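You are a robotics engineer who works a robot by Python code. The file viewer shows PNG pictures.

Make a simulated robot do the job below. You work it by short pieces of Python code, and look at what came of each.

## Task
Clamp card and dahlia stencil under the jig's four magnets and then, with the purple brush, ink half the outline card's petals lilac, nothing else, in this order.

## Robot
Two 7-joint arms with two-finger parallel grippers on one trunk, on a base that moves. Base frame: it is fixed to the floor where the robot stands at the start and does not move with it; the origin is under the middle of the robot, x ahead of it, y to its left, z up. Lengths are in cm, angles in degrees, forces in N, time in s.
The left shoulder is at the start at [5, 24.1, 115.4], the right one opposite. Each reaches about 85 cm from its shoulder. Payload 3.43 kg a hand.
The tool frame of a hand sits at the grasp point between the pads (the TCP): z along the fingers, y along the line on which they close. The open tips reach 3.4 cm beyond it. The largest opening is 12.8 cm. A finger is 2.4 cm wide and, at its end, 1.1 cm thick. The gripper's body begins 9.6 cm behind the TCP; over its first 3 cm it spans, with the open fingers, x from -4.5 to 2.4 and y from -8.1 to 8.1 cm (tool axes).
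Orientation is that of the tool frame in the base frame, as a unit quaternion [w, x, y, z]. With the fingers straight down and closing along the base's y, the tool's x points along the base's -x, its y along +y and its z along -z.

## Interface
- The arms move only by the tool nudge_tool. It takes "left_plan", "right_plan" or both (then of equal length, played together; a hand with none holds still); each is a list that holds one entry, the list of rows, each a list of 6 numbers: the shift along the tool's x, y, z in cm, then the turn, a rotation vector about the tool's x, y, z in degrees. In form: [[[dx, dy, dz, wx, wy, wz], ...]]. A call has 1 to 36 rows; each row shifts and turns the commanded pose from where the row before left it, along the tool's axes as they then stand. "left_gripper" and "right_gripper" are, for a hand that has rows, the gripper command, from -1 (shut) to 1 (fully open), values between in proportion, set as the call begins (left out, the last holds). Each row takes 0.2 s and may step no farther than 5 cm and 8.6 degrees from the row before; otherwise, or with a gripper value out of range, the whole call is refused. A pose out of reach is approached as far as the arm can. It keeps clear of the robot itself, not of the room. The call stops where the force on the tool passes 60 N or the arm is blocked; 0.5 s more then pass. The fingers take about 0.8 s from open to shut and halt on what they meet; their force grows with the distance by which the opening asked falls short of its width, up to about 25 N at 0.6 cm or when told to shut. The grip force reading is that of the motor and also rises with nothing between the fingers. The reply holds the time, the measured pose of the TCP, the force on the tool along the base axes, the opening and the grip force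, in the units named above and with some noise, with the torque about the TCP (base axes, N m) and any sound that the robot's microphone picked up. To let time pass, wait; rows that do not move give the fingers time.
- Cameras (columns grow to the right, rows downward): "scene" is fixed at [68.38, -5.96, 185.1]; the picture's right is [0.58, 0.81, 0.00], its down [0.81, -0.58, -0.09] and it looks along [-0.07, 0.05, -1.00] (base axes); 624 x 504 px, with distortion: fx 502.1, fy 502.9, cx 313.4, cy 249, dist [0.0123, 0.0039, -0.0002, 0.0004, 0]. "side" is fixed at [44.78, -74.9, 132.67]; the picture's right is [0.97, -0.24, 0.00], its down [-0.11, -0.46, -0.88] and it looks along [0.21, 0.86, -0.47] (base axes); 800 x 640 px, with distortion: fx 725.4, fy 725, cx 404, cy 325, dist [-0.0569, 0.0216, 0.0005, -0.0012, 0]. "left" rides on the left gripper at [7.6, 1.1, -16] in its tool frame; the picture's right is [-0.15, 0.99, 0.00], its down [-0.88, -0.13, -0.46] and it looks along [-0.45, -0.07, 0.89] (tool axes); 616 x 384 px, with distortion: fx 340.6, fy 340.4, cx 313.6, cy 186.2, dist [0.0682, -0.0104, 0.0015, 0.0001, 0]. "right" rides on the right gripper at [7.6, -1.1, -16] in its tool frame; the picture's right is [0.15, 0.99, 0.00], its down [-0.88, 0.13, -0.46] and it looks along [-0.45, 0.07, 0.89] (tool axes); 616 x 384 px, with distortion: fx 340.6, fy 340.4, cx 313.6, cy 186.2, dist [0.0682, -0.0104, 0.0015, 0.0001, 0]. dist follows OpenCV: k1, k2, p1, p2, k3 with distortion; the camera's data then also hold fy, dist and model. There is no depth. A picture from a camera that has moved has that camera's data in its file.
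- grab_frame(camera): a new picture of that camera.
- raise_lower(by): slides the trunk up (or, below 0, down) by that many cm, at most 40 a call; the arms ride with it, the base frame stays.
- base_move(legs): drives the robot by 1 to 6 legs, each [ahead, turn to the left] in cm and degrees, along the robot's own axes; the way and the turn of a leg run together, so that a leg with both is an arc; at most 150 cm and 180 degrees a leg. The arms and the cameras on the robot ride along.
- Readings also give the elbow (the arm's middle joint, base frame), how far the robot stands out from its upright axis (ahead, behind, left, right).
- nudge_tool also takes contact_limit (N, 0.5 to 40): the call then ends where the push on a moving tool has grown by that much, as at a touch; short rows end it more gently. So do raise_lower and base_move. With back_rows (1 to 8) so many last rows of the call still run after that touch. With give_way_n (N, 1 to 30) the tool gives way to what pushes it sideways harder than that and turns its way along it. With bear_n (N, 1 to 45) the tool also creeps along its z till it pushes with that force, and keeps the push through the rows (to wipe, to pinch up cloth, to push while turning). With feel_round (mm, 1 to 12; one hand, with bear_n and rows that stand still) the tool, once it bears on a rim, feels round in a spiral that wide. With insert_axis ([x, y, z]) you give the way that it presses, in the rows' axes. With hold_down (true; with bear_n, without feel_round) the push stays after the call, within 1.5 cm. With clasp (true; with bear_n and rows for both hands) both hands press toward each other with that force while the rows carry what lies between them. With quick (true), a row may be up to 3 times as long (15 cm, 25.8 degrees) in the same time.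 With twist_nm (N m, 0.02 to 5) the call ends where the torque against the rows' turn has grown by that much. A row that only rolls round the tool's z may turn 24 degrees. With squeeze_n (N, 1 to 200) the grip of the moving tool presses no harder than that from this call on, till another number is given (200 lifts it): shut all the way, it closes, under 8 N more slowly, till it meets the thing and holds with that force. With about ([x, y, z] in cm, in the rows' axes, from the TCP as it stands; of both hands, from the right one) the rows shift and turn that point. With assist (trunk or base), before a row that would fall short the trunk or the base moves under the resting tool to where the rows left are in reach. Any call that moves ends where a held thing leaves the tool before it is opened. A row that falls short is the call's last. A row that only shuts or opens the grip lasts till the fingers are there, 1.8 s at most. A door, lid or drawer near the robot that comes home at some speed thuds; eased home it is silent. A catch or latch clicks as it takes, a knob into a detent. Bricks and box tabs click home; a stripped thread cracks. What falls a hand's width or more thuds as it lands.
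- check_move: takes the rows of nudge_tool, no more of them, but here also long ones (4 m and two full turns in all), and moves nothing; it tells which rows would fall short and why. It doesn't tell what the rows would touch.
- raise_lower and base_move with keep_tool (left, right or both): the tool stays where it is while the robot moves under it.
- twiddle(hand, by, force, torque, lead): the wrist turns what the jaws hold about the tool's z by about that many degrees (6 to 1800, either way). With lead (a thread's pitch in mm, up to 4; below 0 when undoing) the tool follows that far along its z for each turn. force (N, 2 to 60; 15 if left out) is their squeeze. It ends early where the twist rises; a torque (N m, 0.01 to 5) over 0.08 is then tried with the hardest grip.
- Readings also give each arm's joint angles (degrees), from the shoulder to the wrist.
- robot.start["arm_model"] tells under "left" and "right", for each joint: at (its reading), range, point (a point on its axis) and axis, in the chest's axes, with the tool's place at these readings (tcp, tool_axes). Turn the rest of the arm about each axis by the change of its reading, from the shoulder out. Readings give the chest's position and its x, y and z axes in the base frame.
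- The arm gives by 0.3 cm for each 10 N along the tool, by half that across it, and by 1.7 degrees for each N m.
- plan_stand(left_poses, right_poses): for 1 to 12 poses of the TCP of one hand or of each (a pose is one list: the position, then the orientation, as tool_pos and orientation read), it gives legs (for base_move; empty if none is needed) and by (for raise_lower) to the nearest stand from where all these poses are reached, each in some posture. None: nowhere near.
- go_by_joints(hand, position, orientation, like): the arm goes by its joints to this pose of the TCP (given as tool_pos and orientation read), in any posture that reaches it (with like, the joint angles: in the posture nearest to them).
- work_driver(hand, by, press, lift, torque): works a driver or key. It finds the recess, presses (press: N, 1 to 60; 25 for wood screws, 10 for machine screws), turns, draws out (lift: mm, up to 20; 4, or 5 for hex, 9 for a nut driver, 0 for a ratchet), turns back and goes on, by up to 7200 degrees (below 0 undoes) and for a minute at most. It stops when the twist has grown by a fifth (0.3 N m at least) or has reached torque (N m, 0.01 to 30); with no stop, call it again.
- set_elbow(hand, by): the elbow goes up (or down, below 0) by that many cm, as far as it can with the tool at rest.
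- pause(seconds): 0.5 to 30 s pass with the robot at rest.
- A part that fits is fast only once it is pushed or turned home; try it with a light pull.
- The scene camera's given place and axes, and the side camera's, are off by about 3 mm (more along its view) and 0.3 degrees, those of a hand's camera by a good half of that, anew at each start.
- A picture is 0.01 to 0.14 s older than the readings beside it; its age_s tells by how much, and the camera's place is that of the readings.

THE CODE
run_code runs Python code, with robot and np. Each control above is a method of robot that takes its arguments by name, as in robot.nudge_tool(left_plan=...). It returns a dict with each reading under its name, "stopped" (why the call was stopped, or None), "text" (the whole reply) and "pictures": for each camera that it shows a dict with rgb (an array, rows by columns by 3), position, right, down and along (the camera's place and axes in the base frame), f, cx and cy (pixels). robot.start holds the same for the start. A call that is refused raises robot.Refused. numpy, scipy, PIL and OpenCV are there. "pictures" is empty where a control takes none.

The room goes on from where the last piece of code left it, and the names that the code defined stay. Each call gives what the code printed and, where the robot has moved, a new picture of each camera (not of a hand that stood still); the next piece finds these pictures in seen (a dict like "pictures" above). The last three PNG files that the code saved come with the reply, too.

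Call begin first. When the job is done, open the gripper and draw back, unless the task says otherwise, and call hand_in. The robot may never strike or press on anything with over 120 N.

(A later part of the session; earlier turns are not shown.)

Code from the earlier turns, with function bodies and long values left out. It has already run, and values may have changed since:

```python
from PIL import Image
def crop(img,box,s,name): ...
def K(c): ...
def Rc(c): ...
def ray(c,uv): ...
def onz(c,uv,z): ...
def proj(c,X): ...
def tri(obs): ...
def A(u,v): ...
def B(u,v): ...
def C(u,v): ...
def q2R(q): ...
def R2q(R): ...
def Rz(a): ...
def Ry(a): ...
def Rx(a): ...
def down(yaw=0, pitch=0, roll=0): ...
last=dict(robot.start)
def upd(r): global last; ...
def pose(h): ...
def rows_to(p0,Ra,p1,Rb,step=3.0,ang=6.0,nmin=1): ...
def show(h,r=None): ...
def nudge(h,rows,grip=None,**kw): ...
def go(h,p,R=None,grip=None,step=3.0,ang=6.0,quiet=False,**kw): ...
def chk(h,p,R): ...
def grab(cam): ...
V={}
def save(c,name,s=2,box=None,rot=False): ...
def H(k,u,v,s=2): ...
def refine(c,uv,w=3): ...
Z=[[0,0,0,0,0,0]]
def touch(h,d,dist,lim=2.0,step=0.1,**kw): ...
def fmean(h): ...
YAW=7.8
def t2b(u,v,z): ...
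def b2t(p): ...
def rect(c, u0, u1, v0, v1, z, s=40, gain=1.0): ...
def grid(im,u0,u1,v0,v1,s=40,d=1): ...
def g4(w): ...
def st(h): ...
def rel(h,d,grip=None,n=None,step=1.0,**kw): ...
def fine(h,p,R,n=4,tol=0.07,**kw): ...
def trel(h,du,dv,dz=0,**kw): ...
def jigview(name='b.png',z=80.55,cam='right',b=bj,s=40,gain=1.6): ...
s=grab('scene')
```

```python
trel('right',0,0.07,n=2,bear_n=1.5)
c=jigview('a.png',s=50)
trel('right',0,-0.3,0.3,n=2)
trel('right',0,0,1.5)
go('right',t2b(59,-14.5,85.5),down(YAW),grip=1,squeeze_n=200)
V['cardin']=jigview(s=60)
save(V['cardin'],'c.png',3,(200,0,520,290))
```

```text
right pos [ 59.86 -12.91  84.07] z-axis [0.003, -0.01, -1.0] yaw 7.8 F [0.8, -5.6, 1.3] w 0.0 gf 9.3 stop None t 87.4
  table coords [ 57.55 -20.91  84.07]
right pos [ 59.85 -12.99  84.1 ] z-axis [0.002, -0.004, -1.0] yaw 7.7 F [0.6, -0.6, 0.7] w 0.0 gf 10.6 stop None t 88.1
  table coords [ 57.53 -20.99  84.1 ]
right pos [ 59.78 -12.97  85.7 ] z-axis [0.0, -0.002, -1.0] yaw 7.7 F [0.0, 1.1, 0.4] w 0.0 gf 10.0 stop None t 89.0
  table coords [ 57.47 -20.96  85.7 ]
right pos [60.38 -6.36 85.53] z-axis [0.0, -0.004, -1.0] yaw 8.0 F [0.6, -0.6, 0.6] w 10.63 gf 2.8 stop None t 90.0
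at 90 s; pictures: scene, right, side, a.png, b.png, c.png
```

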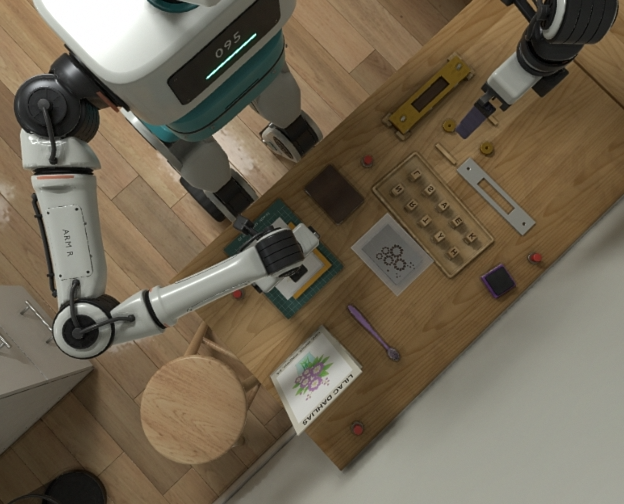

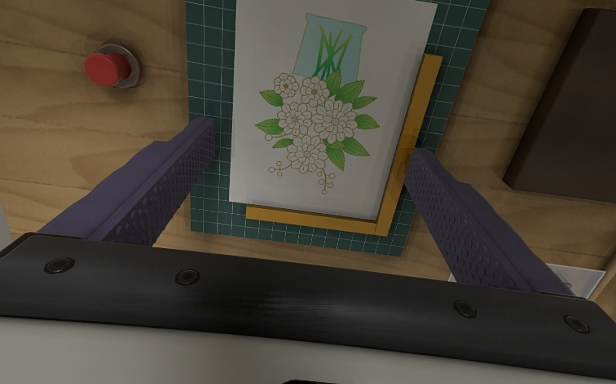

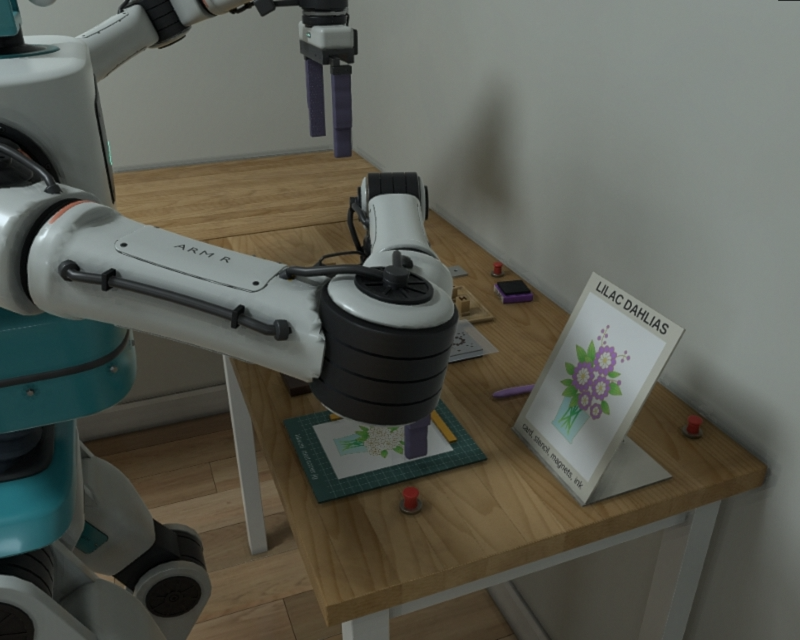

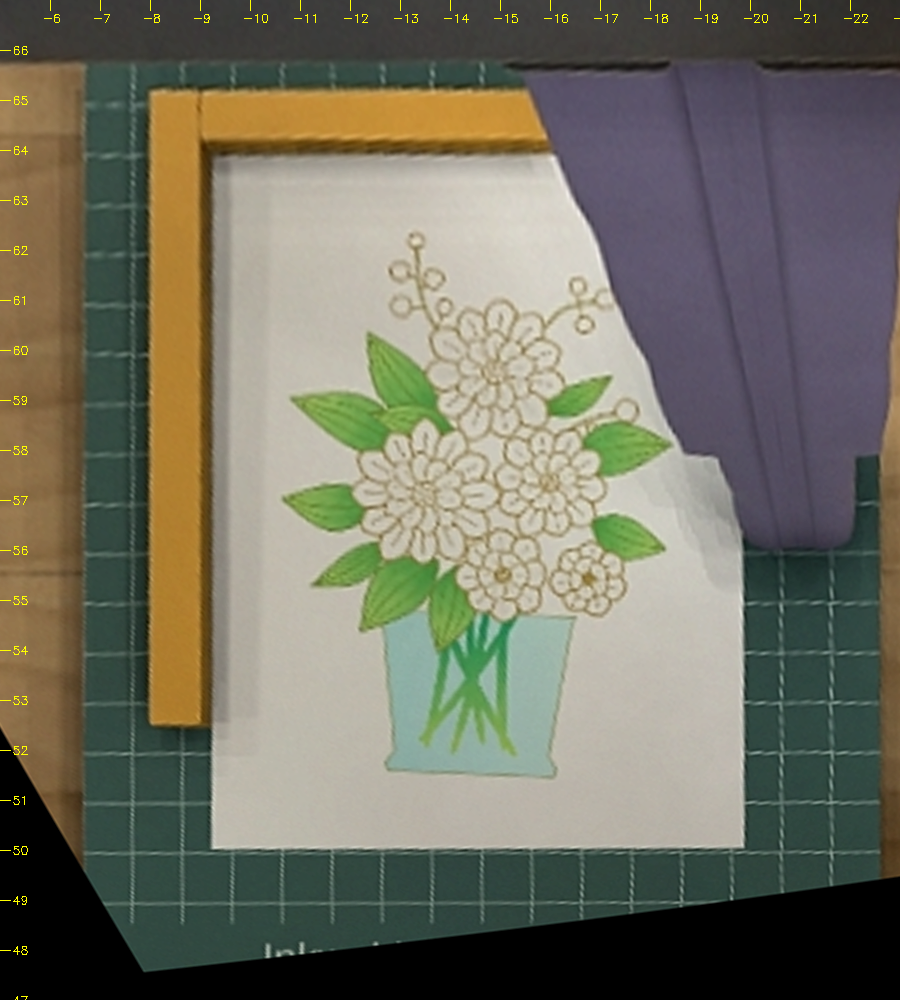

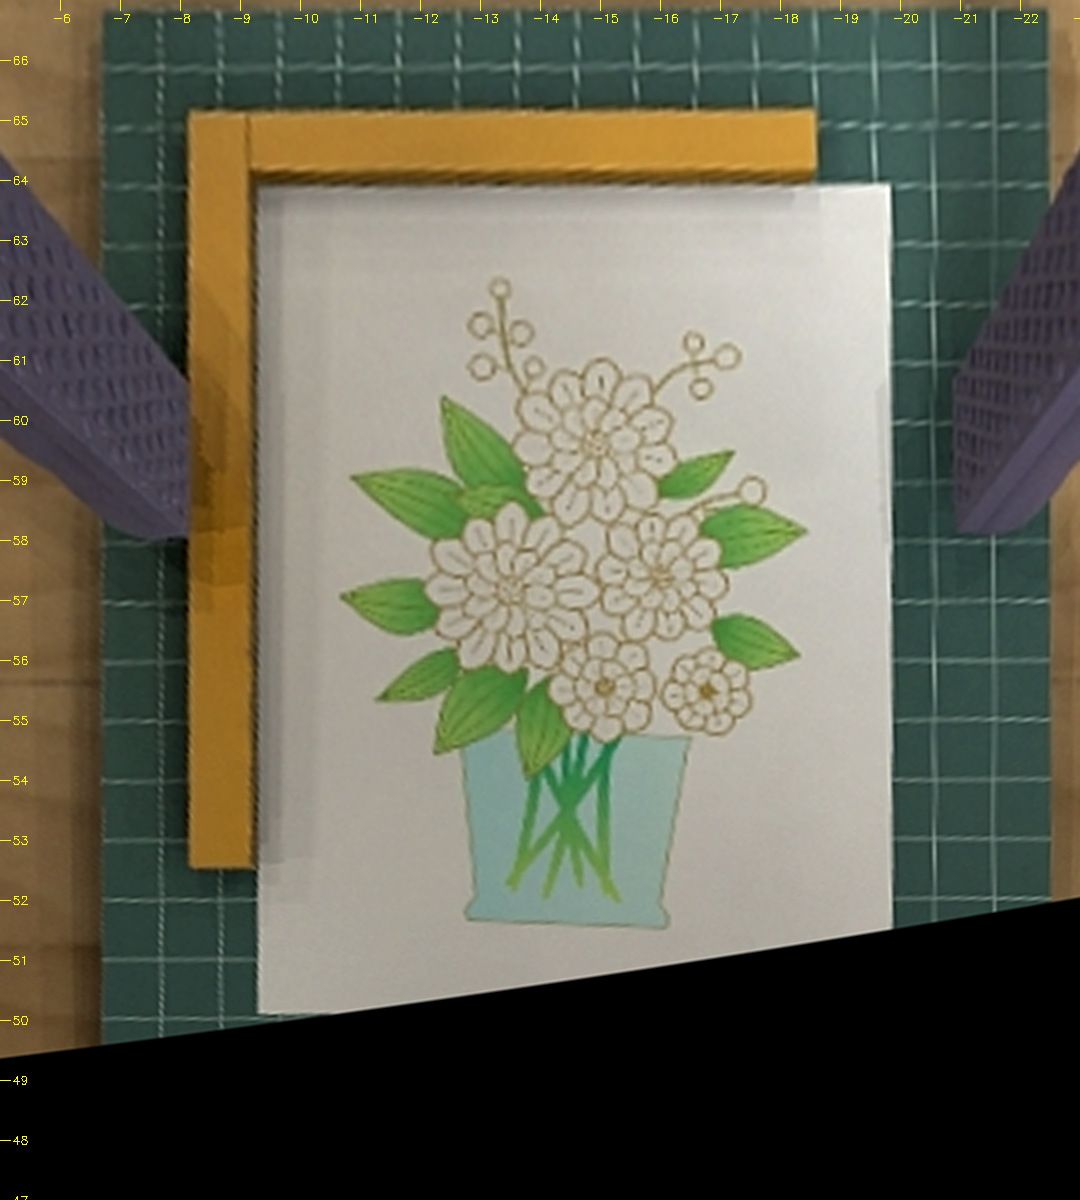

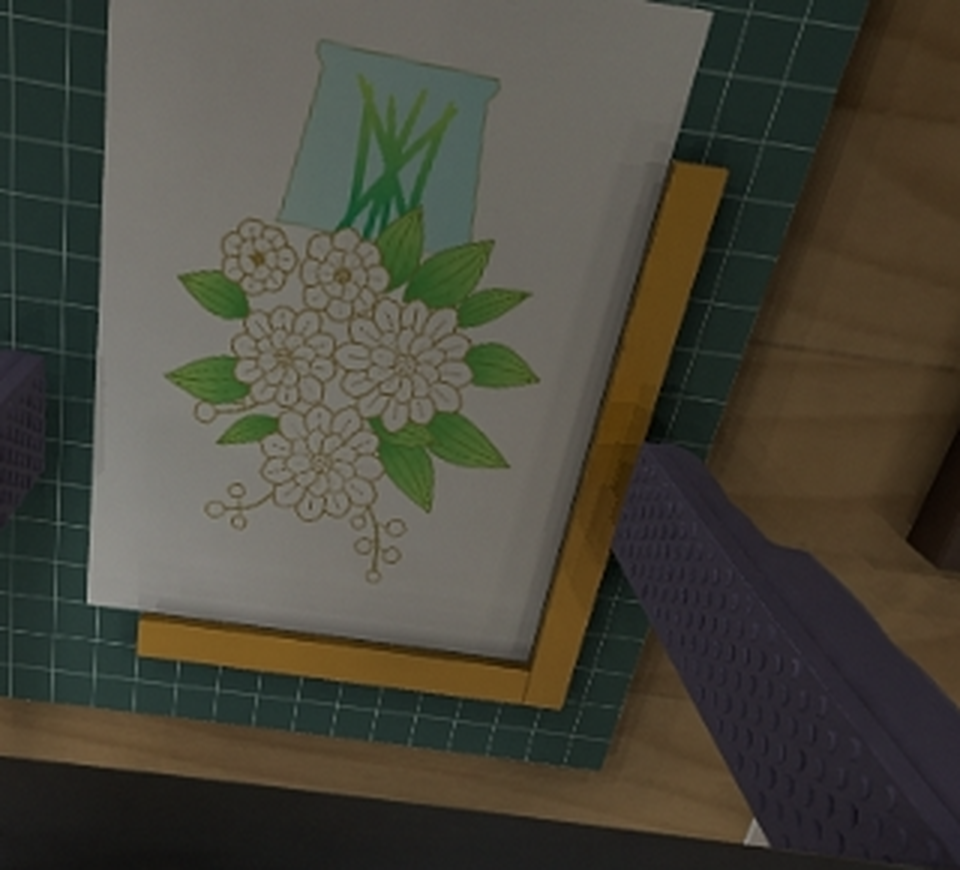

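```python
trel('right',0,0,3)
go('right',t2b(71.9,2.5,88.5),down(YAW))
go('right',t2b(71.9,2.5,86.2),down(YAW),grip=g4(11.8))
bs=(62,82,-6,12)
V['st2']=jigview('a.png',81.5,b=bs,s=50)
print(last['right_elbow'],last['right_joint angles'])
Image.fromarray(grid(rect(V['br1'],*bs,81.5,s=50,gain=1.6),*bs,s=50)).save('b.png')
```

```text
right pos [60.37 -6.35 88.52] z-axis [0.002, -0.004, -1.0] yaw 8.0 F [-0.1, -0.7, 0.3] w 12.79 gf 0.2 stop None t 91.1
  table coords [ 58.95 -14.48  88.52]
right pos [70.88 12.31 88.41] z-axis [-0.002, 0.004, -1.0] yaw 7.7 F [0.2, -1.0, -0.2] w 12.79 gf 0.1 stop None t 93.3
right pos [70.97 12.28 86.4 ] z-axis [-0.0, 0.004, -1.0] yaw 7.7 F [-0.8, 0.5, 1.3] w 11.8 gf 0.0 stop None t 94.1
[56.27, -13.85, 111.01] [81.7, -0.7, -85.8, 55.9, -99.1, 88.7, -123.3]
at 94 s; pictures: scene, right, side, a.png, b.png
```

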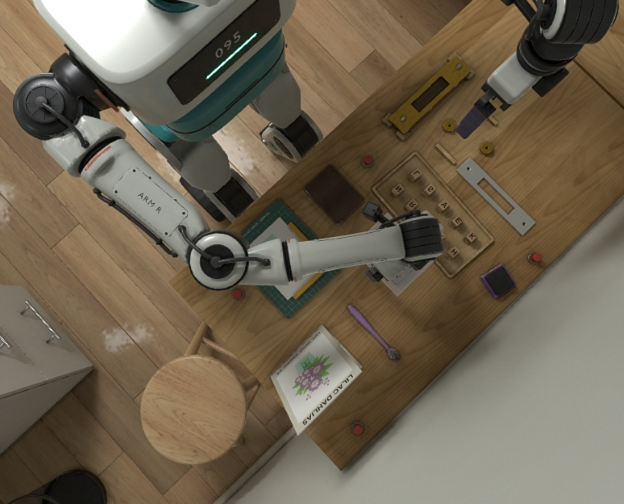

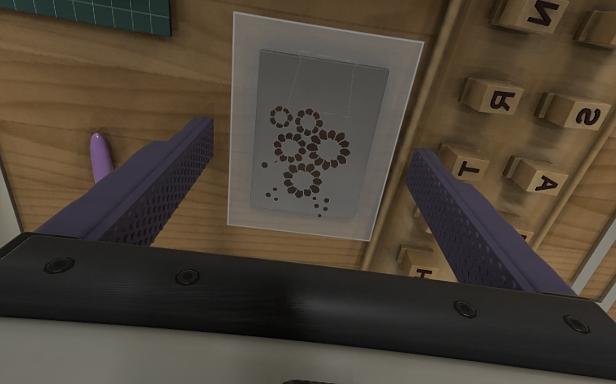

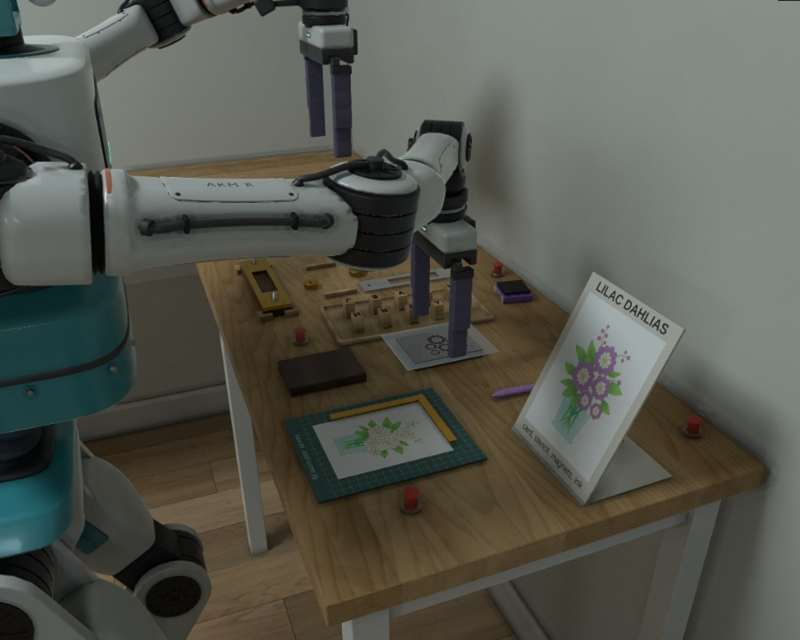

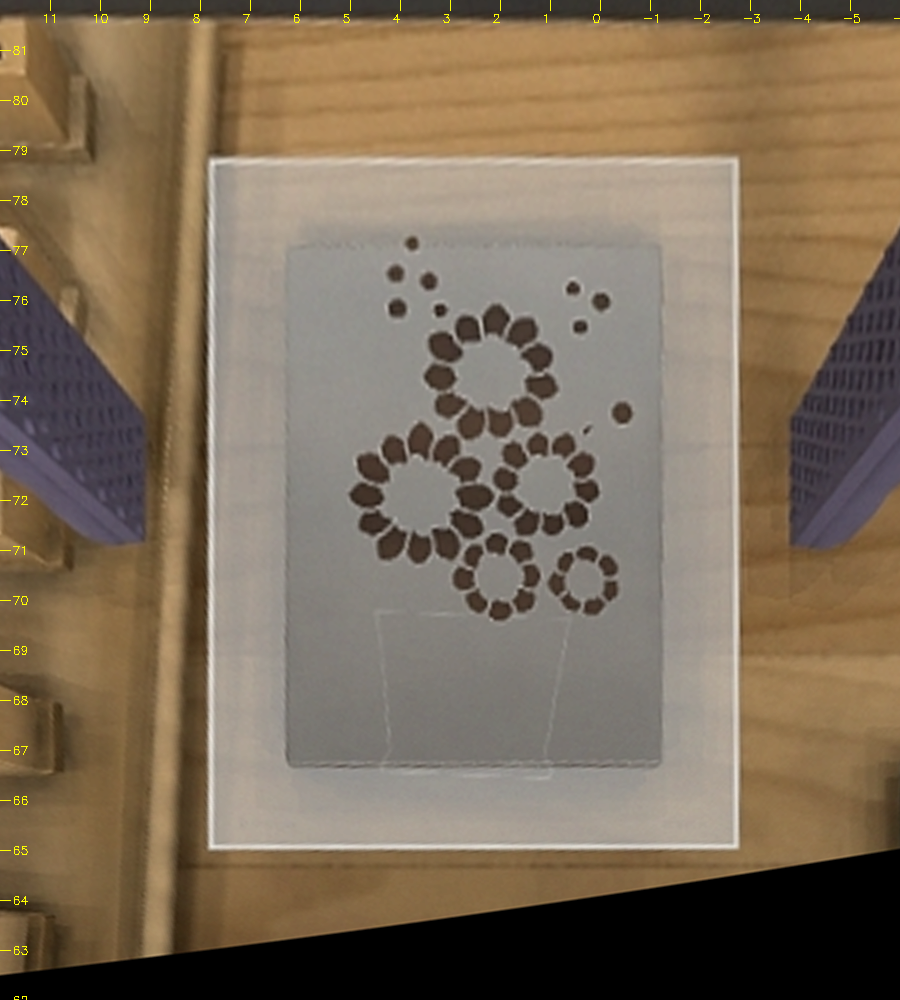

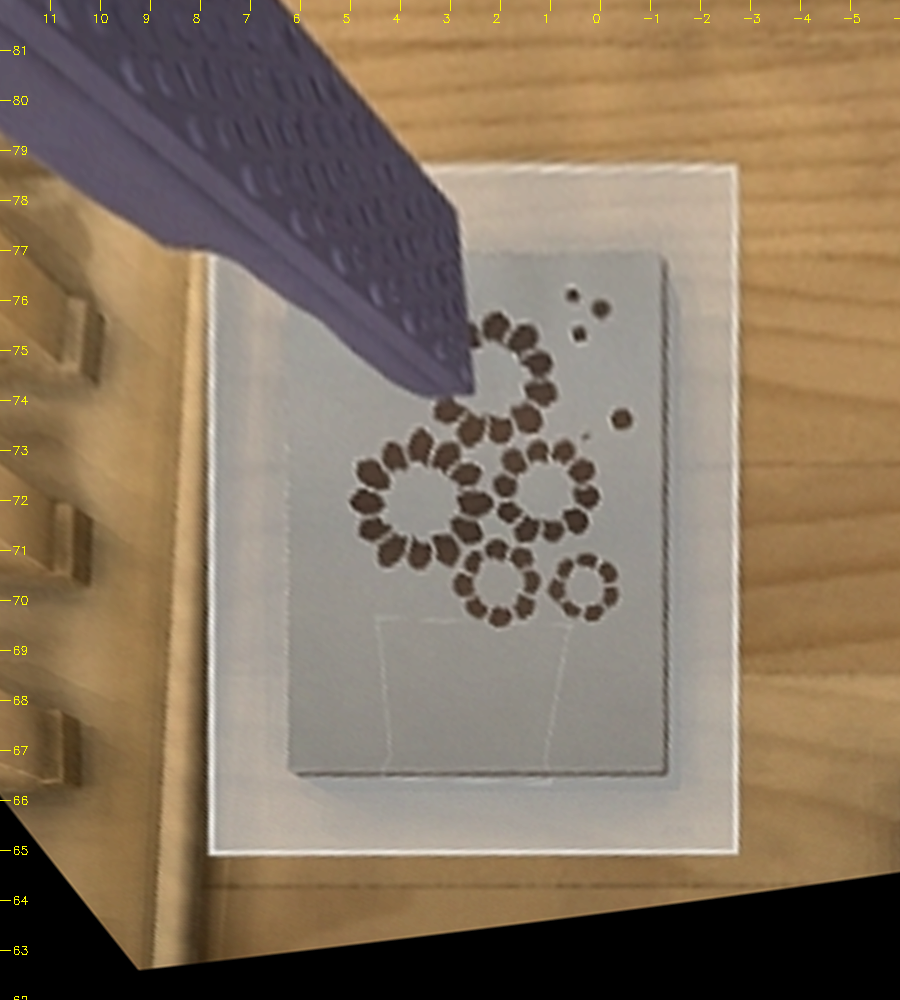

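```python
fine('right',t2b(71.93,2.5,85.3),down(YAW))
p,_=pose('right')
r=touch('right',[0,0,-1],p[2]-84.58,lim=2.0); st('right')
V['s1']=grab('right'); save(V['s1'],'a.png',2,(0,0,616,290))
s=grab('side'); save(s,'b.png',5,(360,290,520,390))
```

```text
right pos [70.93 12.32 85.28] z-axis [-0.004, -0.0, -1.0] yaw 7.9 F [-0.1, -1.0, -0.1] w 11.8 gf 0.1 stop None t 95.9
  table coords [71.95  2.58 85.28]
right pos [70.99 12.23 84.61] z-axis [-0.004, -0.002, -1.0] yaw 7.9 F [-0.3, 0.1, -0.1] w 11.8 gf 0.1 stop None t 97.8
  table coords [71.99  2.48 84.61]
at 98 s; pictures: scene, right, side, a.png, b.png
```

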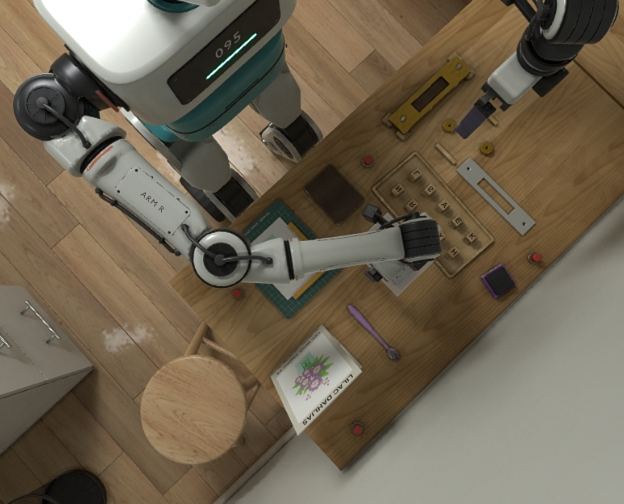

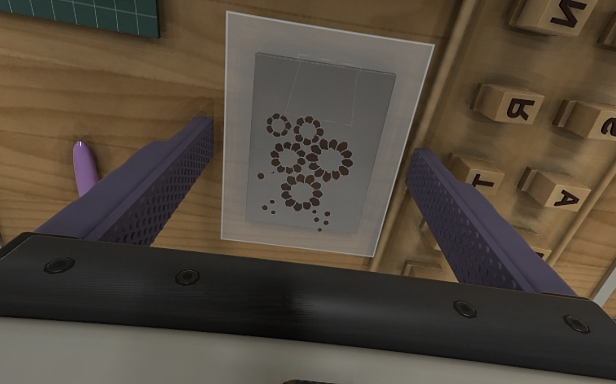

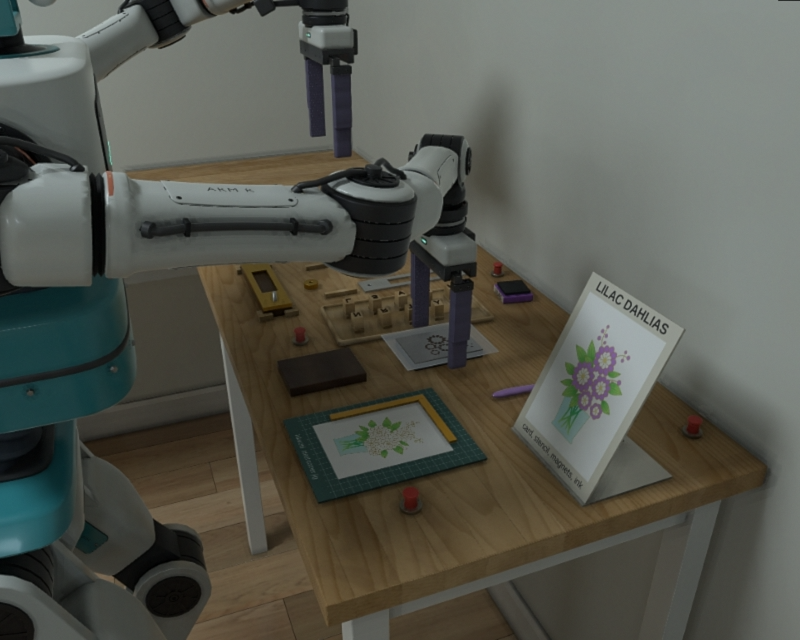

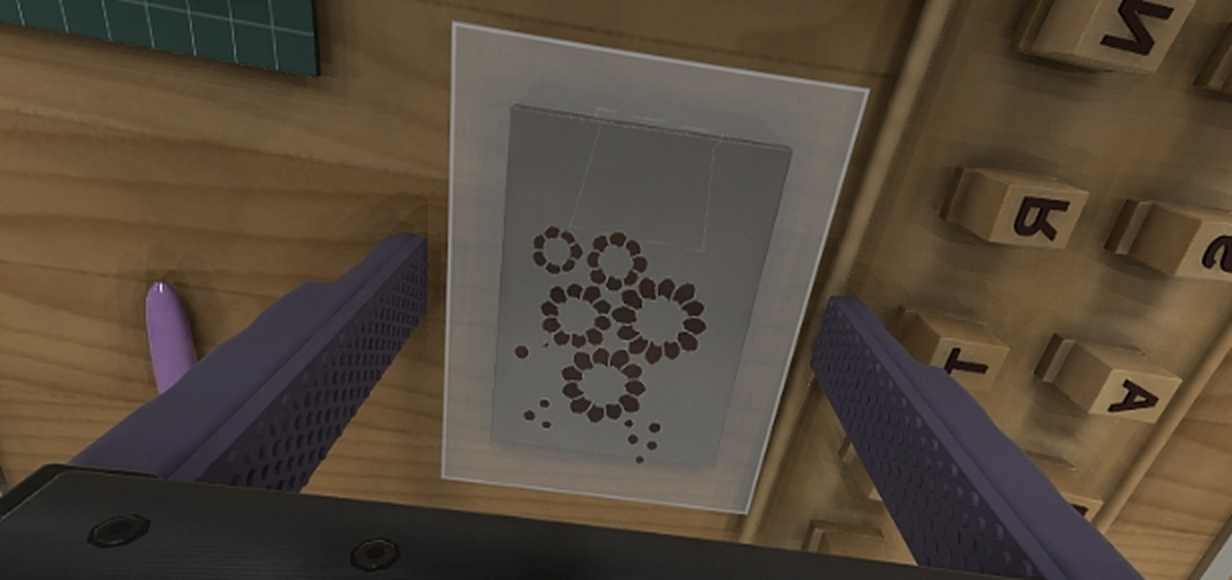

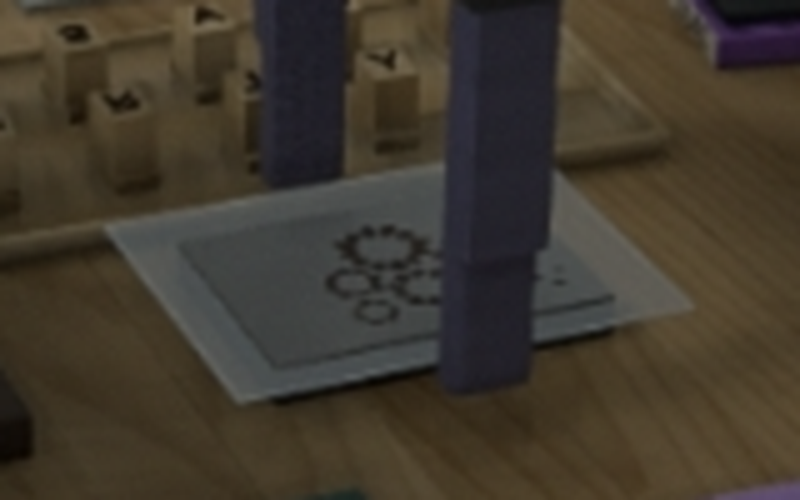

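```python
rel('right',[0,0,-0.06],contact_limit=2)
r=nudge('right',Z*8,grip=g4(10.5),squeeze_n=2.5); show('right')
r=nudge('right',Z*3); show('right')
V['s2']=grab('right'); save(V['s2'],'a.png',2,(0,0,616,290))
rel('right',[0,0,1.5],step=0.25)
V['s3']=grab('right'); save(V['s3'],'b.png',2,(0,0,616,290))
s=grab('side'); save(s,'c.png',5,(360,290,520,390))
```

```text
right pos [71.09 12.25 84.46] z-axis [-0.004, -0.002, -1.0] yaw 7.9 F [0.1, -0.2, 0.6] w 11.8 gf 0.0 stop None t 98.3
right pos [71.09 12.25 84.45] z-axis [-0.004, -0.002, -1.0] yaw 7.9 F [-0.4, 0.0, 0.3] w 10.74 gf 3.9 stop None t 101.3
right pos [71.09 12.25 84.45] z-axis [-0.004, -0.004, -1.0] yaw 7.9 F [-0.3, 0.7, -0.1] w 10.74 gf 3.9 stop None t 102.0
right pos [71.03 12.27 85.96] z-axis [-0.002, -0.004, -1.0] yaw 7.9 F [-0.3, 0.5, -0.7] w 10.51 gf 0.6 stop None t 103.7
at 104 s; pictures: scene, right, side, a.png, b.png, c.png
```

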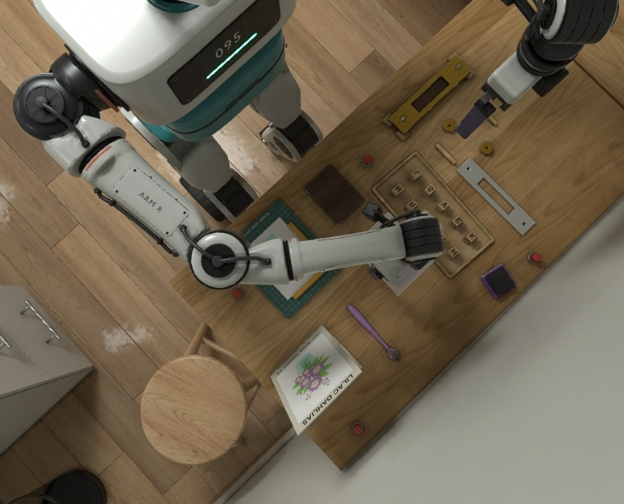

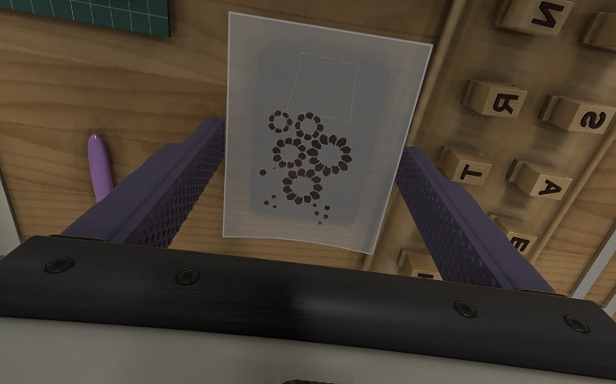

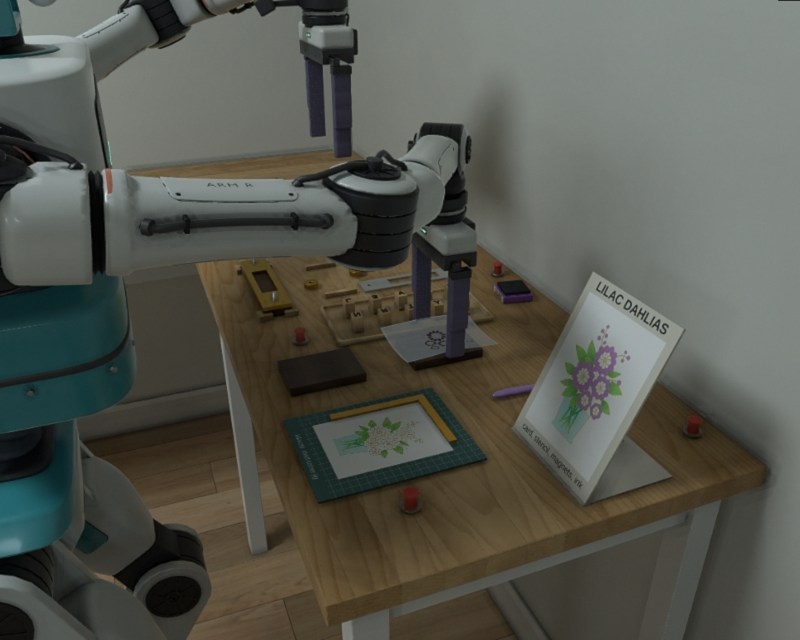

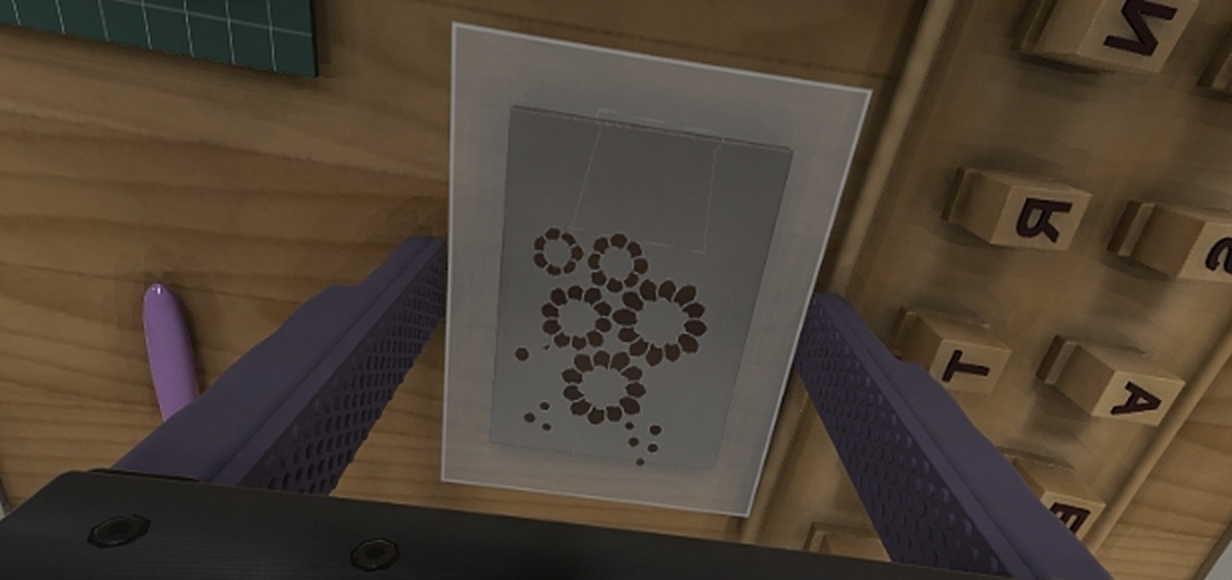

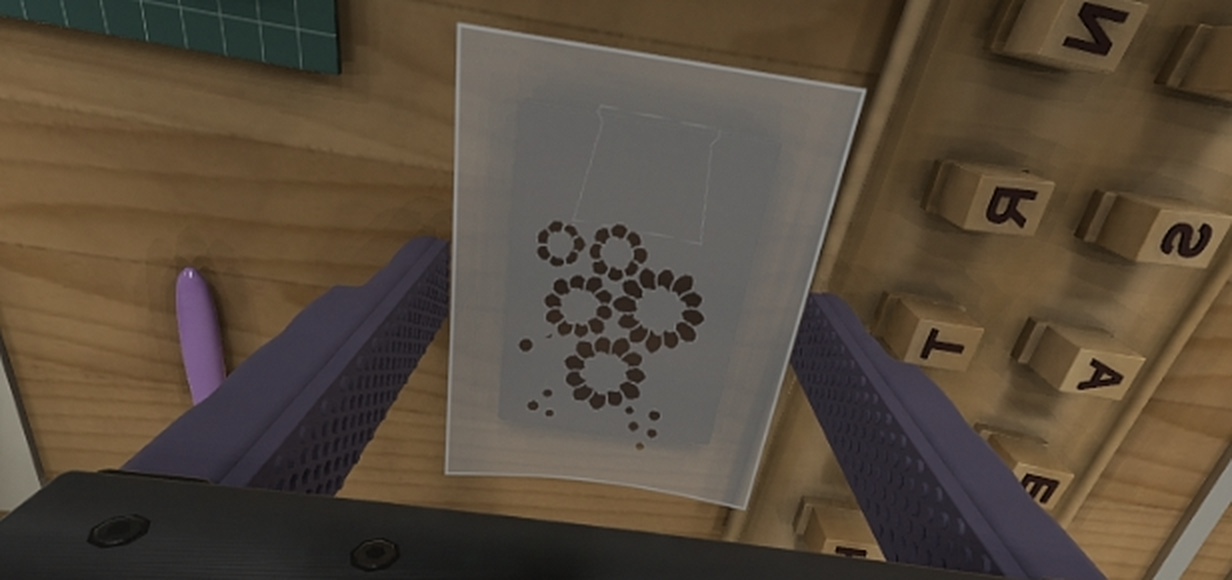

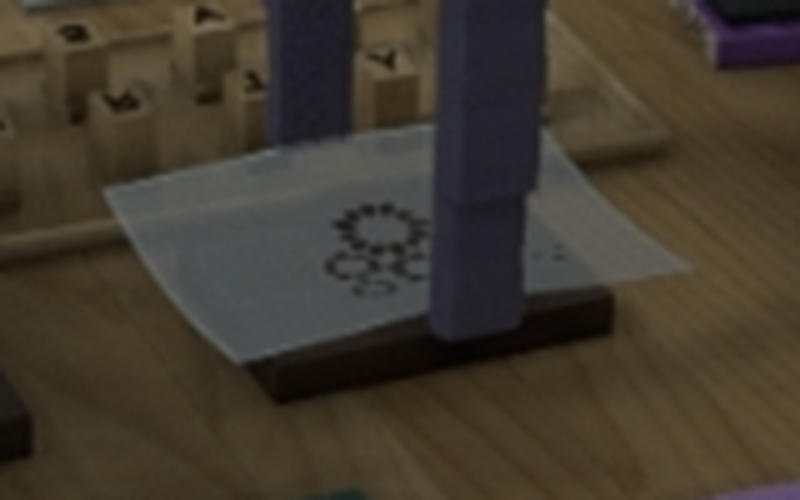

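```python
rel('right',[0,0,1.5],step=0.4)
go('right',t2b(57.0,-14.85,87.4),down(YAW),step=0.8)
go('right',t2b(57.0,-14.85,85.4),down(YAW),step=0.4)
fine('right',t2b(57.0,-14.85,85.2),down(YAW))
V['s5']=jigview('b.png',81.9); save(V['s5'],'a.png',2,(0,0,616,290))
```

```text
right pos [70.95 12.38 87.44] z-axis [-0.002, -0.004, -1.0] yaw 7.9 F [0.1, 0.3, 0.5] w 10.51 gf 1.0 stop None t 105.0
right pos [58.36 -6.98 87.59] z-axis [-0.002, -0.002, -1.0] yaw 7.9 F [0.5, 0.1, 0.9] w 10.51 gf 0.4 stop None t 111.1
right pos [58.41 -7.05 85.32] z-axis [0.002, 0.002, -1.0] yaw 7.9 F [0.1, -1.0, -0.2] w 10.51 gf 0.4 stop None t 112.6
right pos [58.45 -7.   85.25] z-axis [0.004, 0.002, -1.0] yaw 7.9 F [0.3, -0.3, -0.4] w 10.51 gf 0.6 stop None t 113.3
  table coords [ 56.96 -14.87  85.25]
at 113 s; pictures: scene, right, side, b.png, a.png
```

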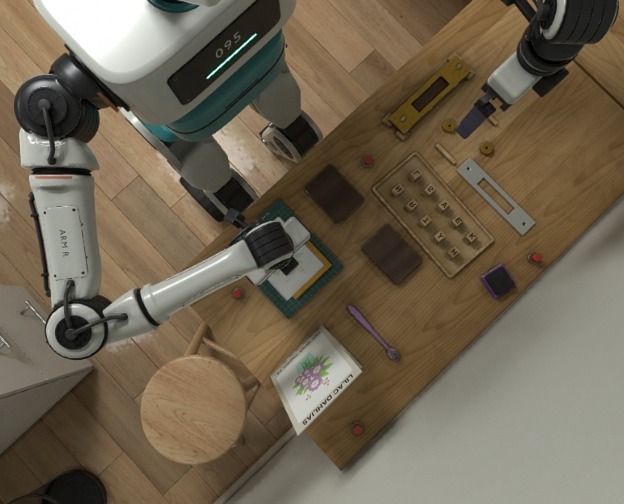

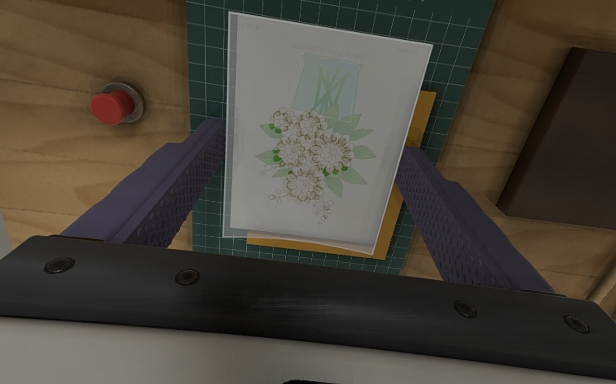

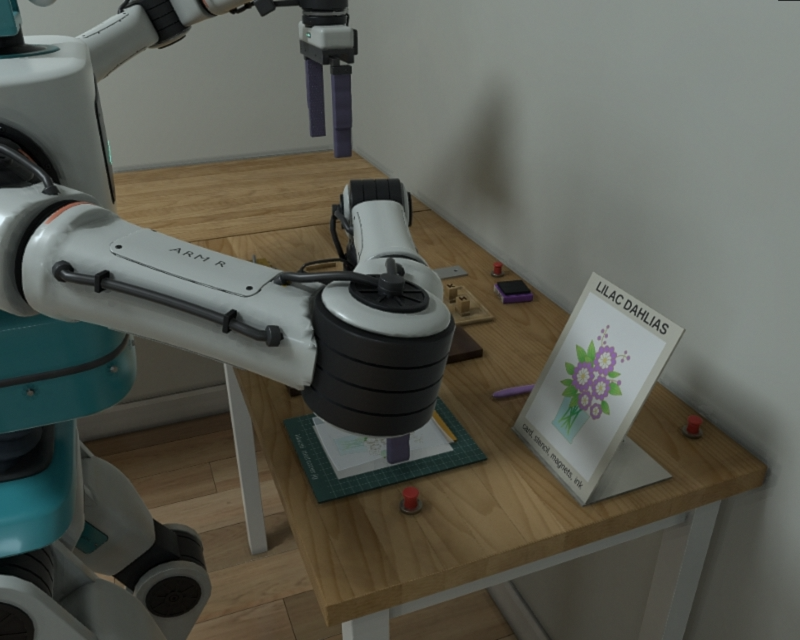

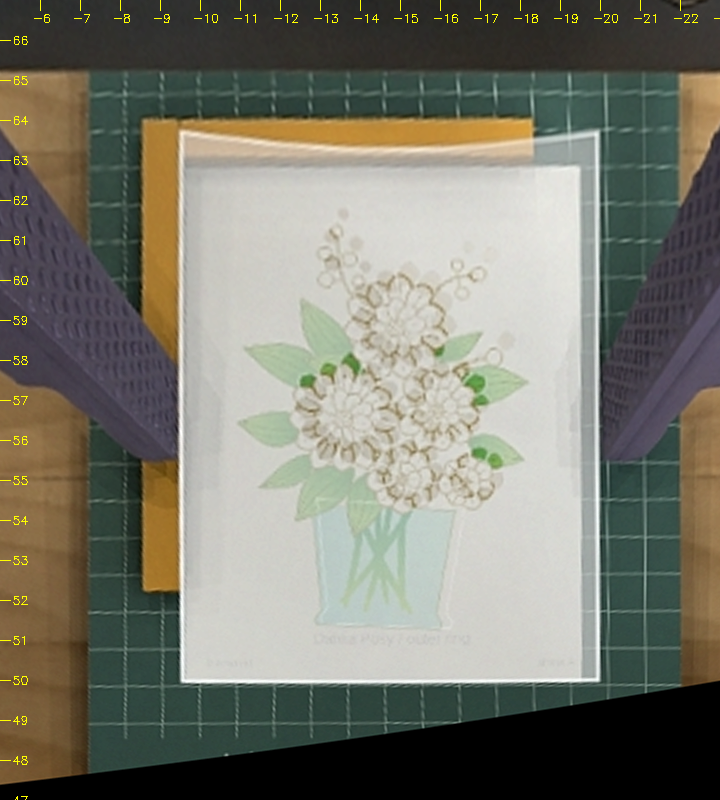

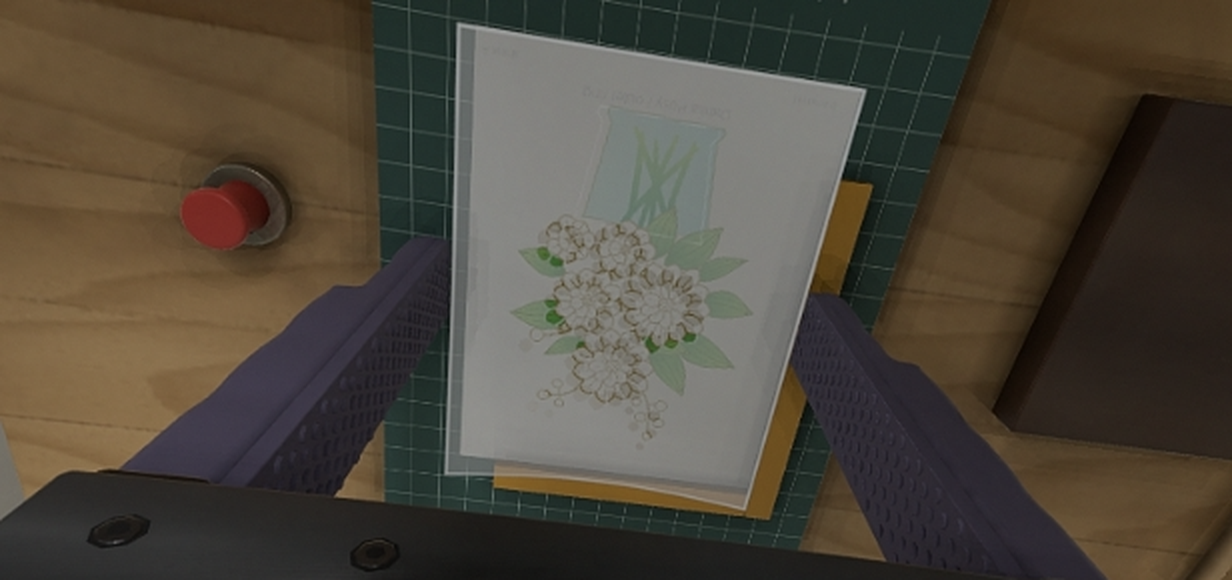

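```python
trel('right',-0.25,0,0,n=2)
p,_=pose('right')
r=touch('right',[0,0,-1],p[2]-84.45,lim=2.5); st('right')
V['s6']=jigview('a.png',81.2)
```

```text
right pos [58.3  -6.98 85.3 ] z-axis [0.004, 0.004, -1.0] yaw 7.9 F [0.9, 0.6, -0.9] w 10.51 gf 0.4 stop None t 113.8
  table coords [ 56.81 -14.83  85.3 ]
right pos [58.22 -6.88 84.35] z-axis [0.002, 0.006, -1.0] yaw 7.3 F [0.2, 0.3, 0.6] w 10.53 gf 1.7 stop None t 116.5
  table coords [ 56.75 -14.72  84.35]
at 117 s; pictures: scene, right, side, a.png
```

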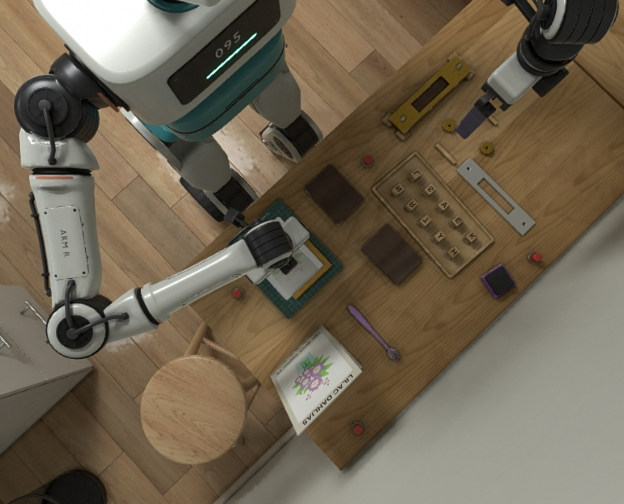

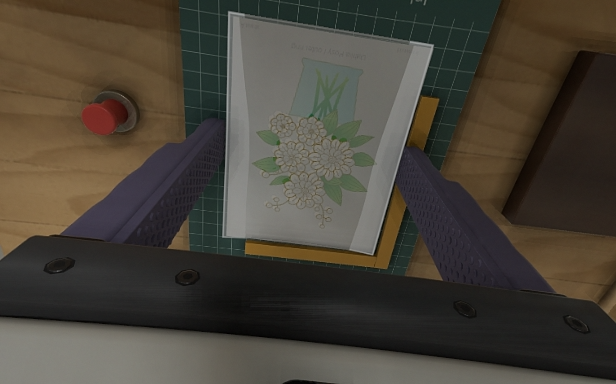

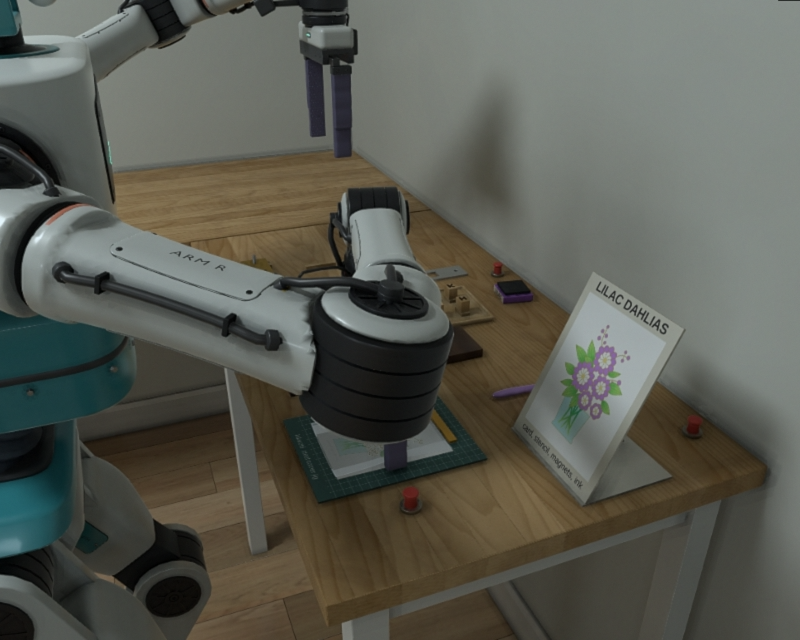

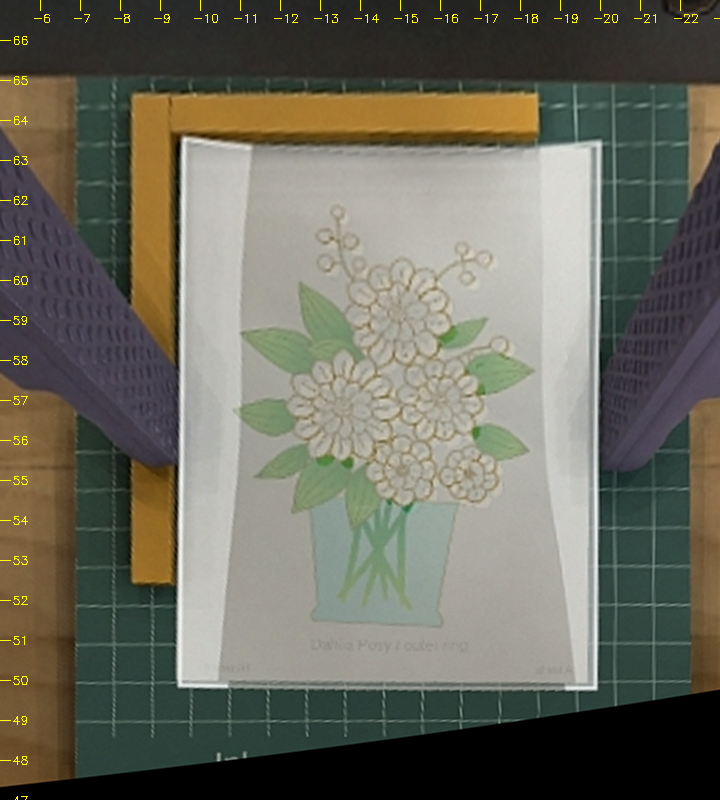

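```python
r=nudge('right',Z*4,grip=g4(11.8)); show('right')
rel('right',[0,0,1.8],step=0.4)
V['s7']=jigview('a.png',80.6,s=60)
```

```text
right pos [58.25 -6.87 84.3 ] z-axis [0.002, 0.006, -1.0] yaw 7.3 F [-0.7, -0.8, 0.0] w 11.85 gf 0.0 stop None t 117.9
right pos [58.28 -6.79 86.19] z-axis [0.002, 0.006, -1.0] yaw 7.3 F [-0.3, -1.1, -0.2] w 11.85 gf 0.1 stop None t 119.3
at 119 s; pictures: scene, right, side, a.png
```

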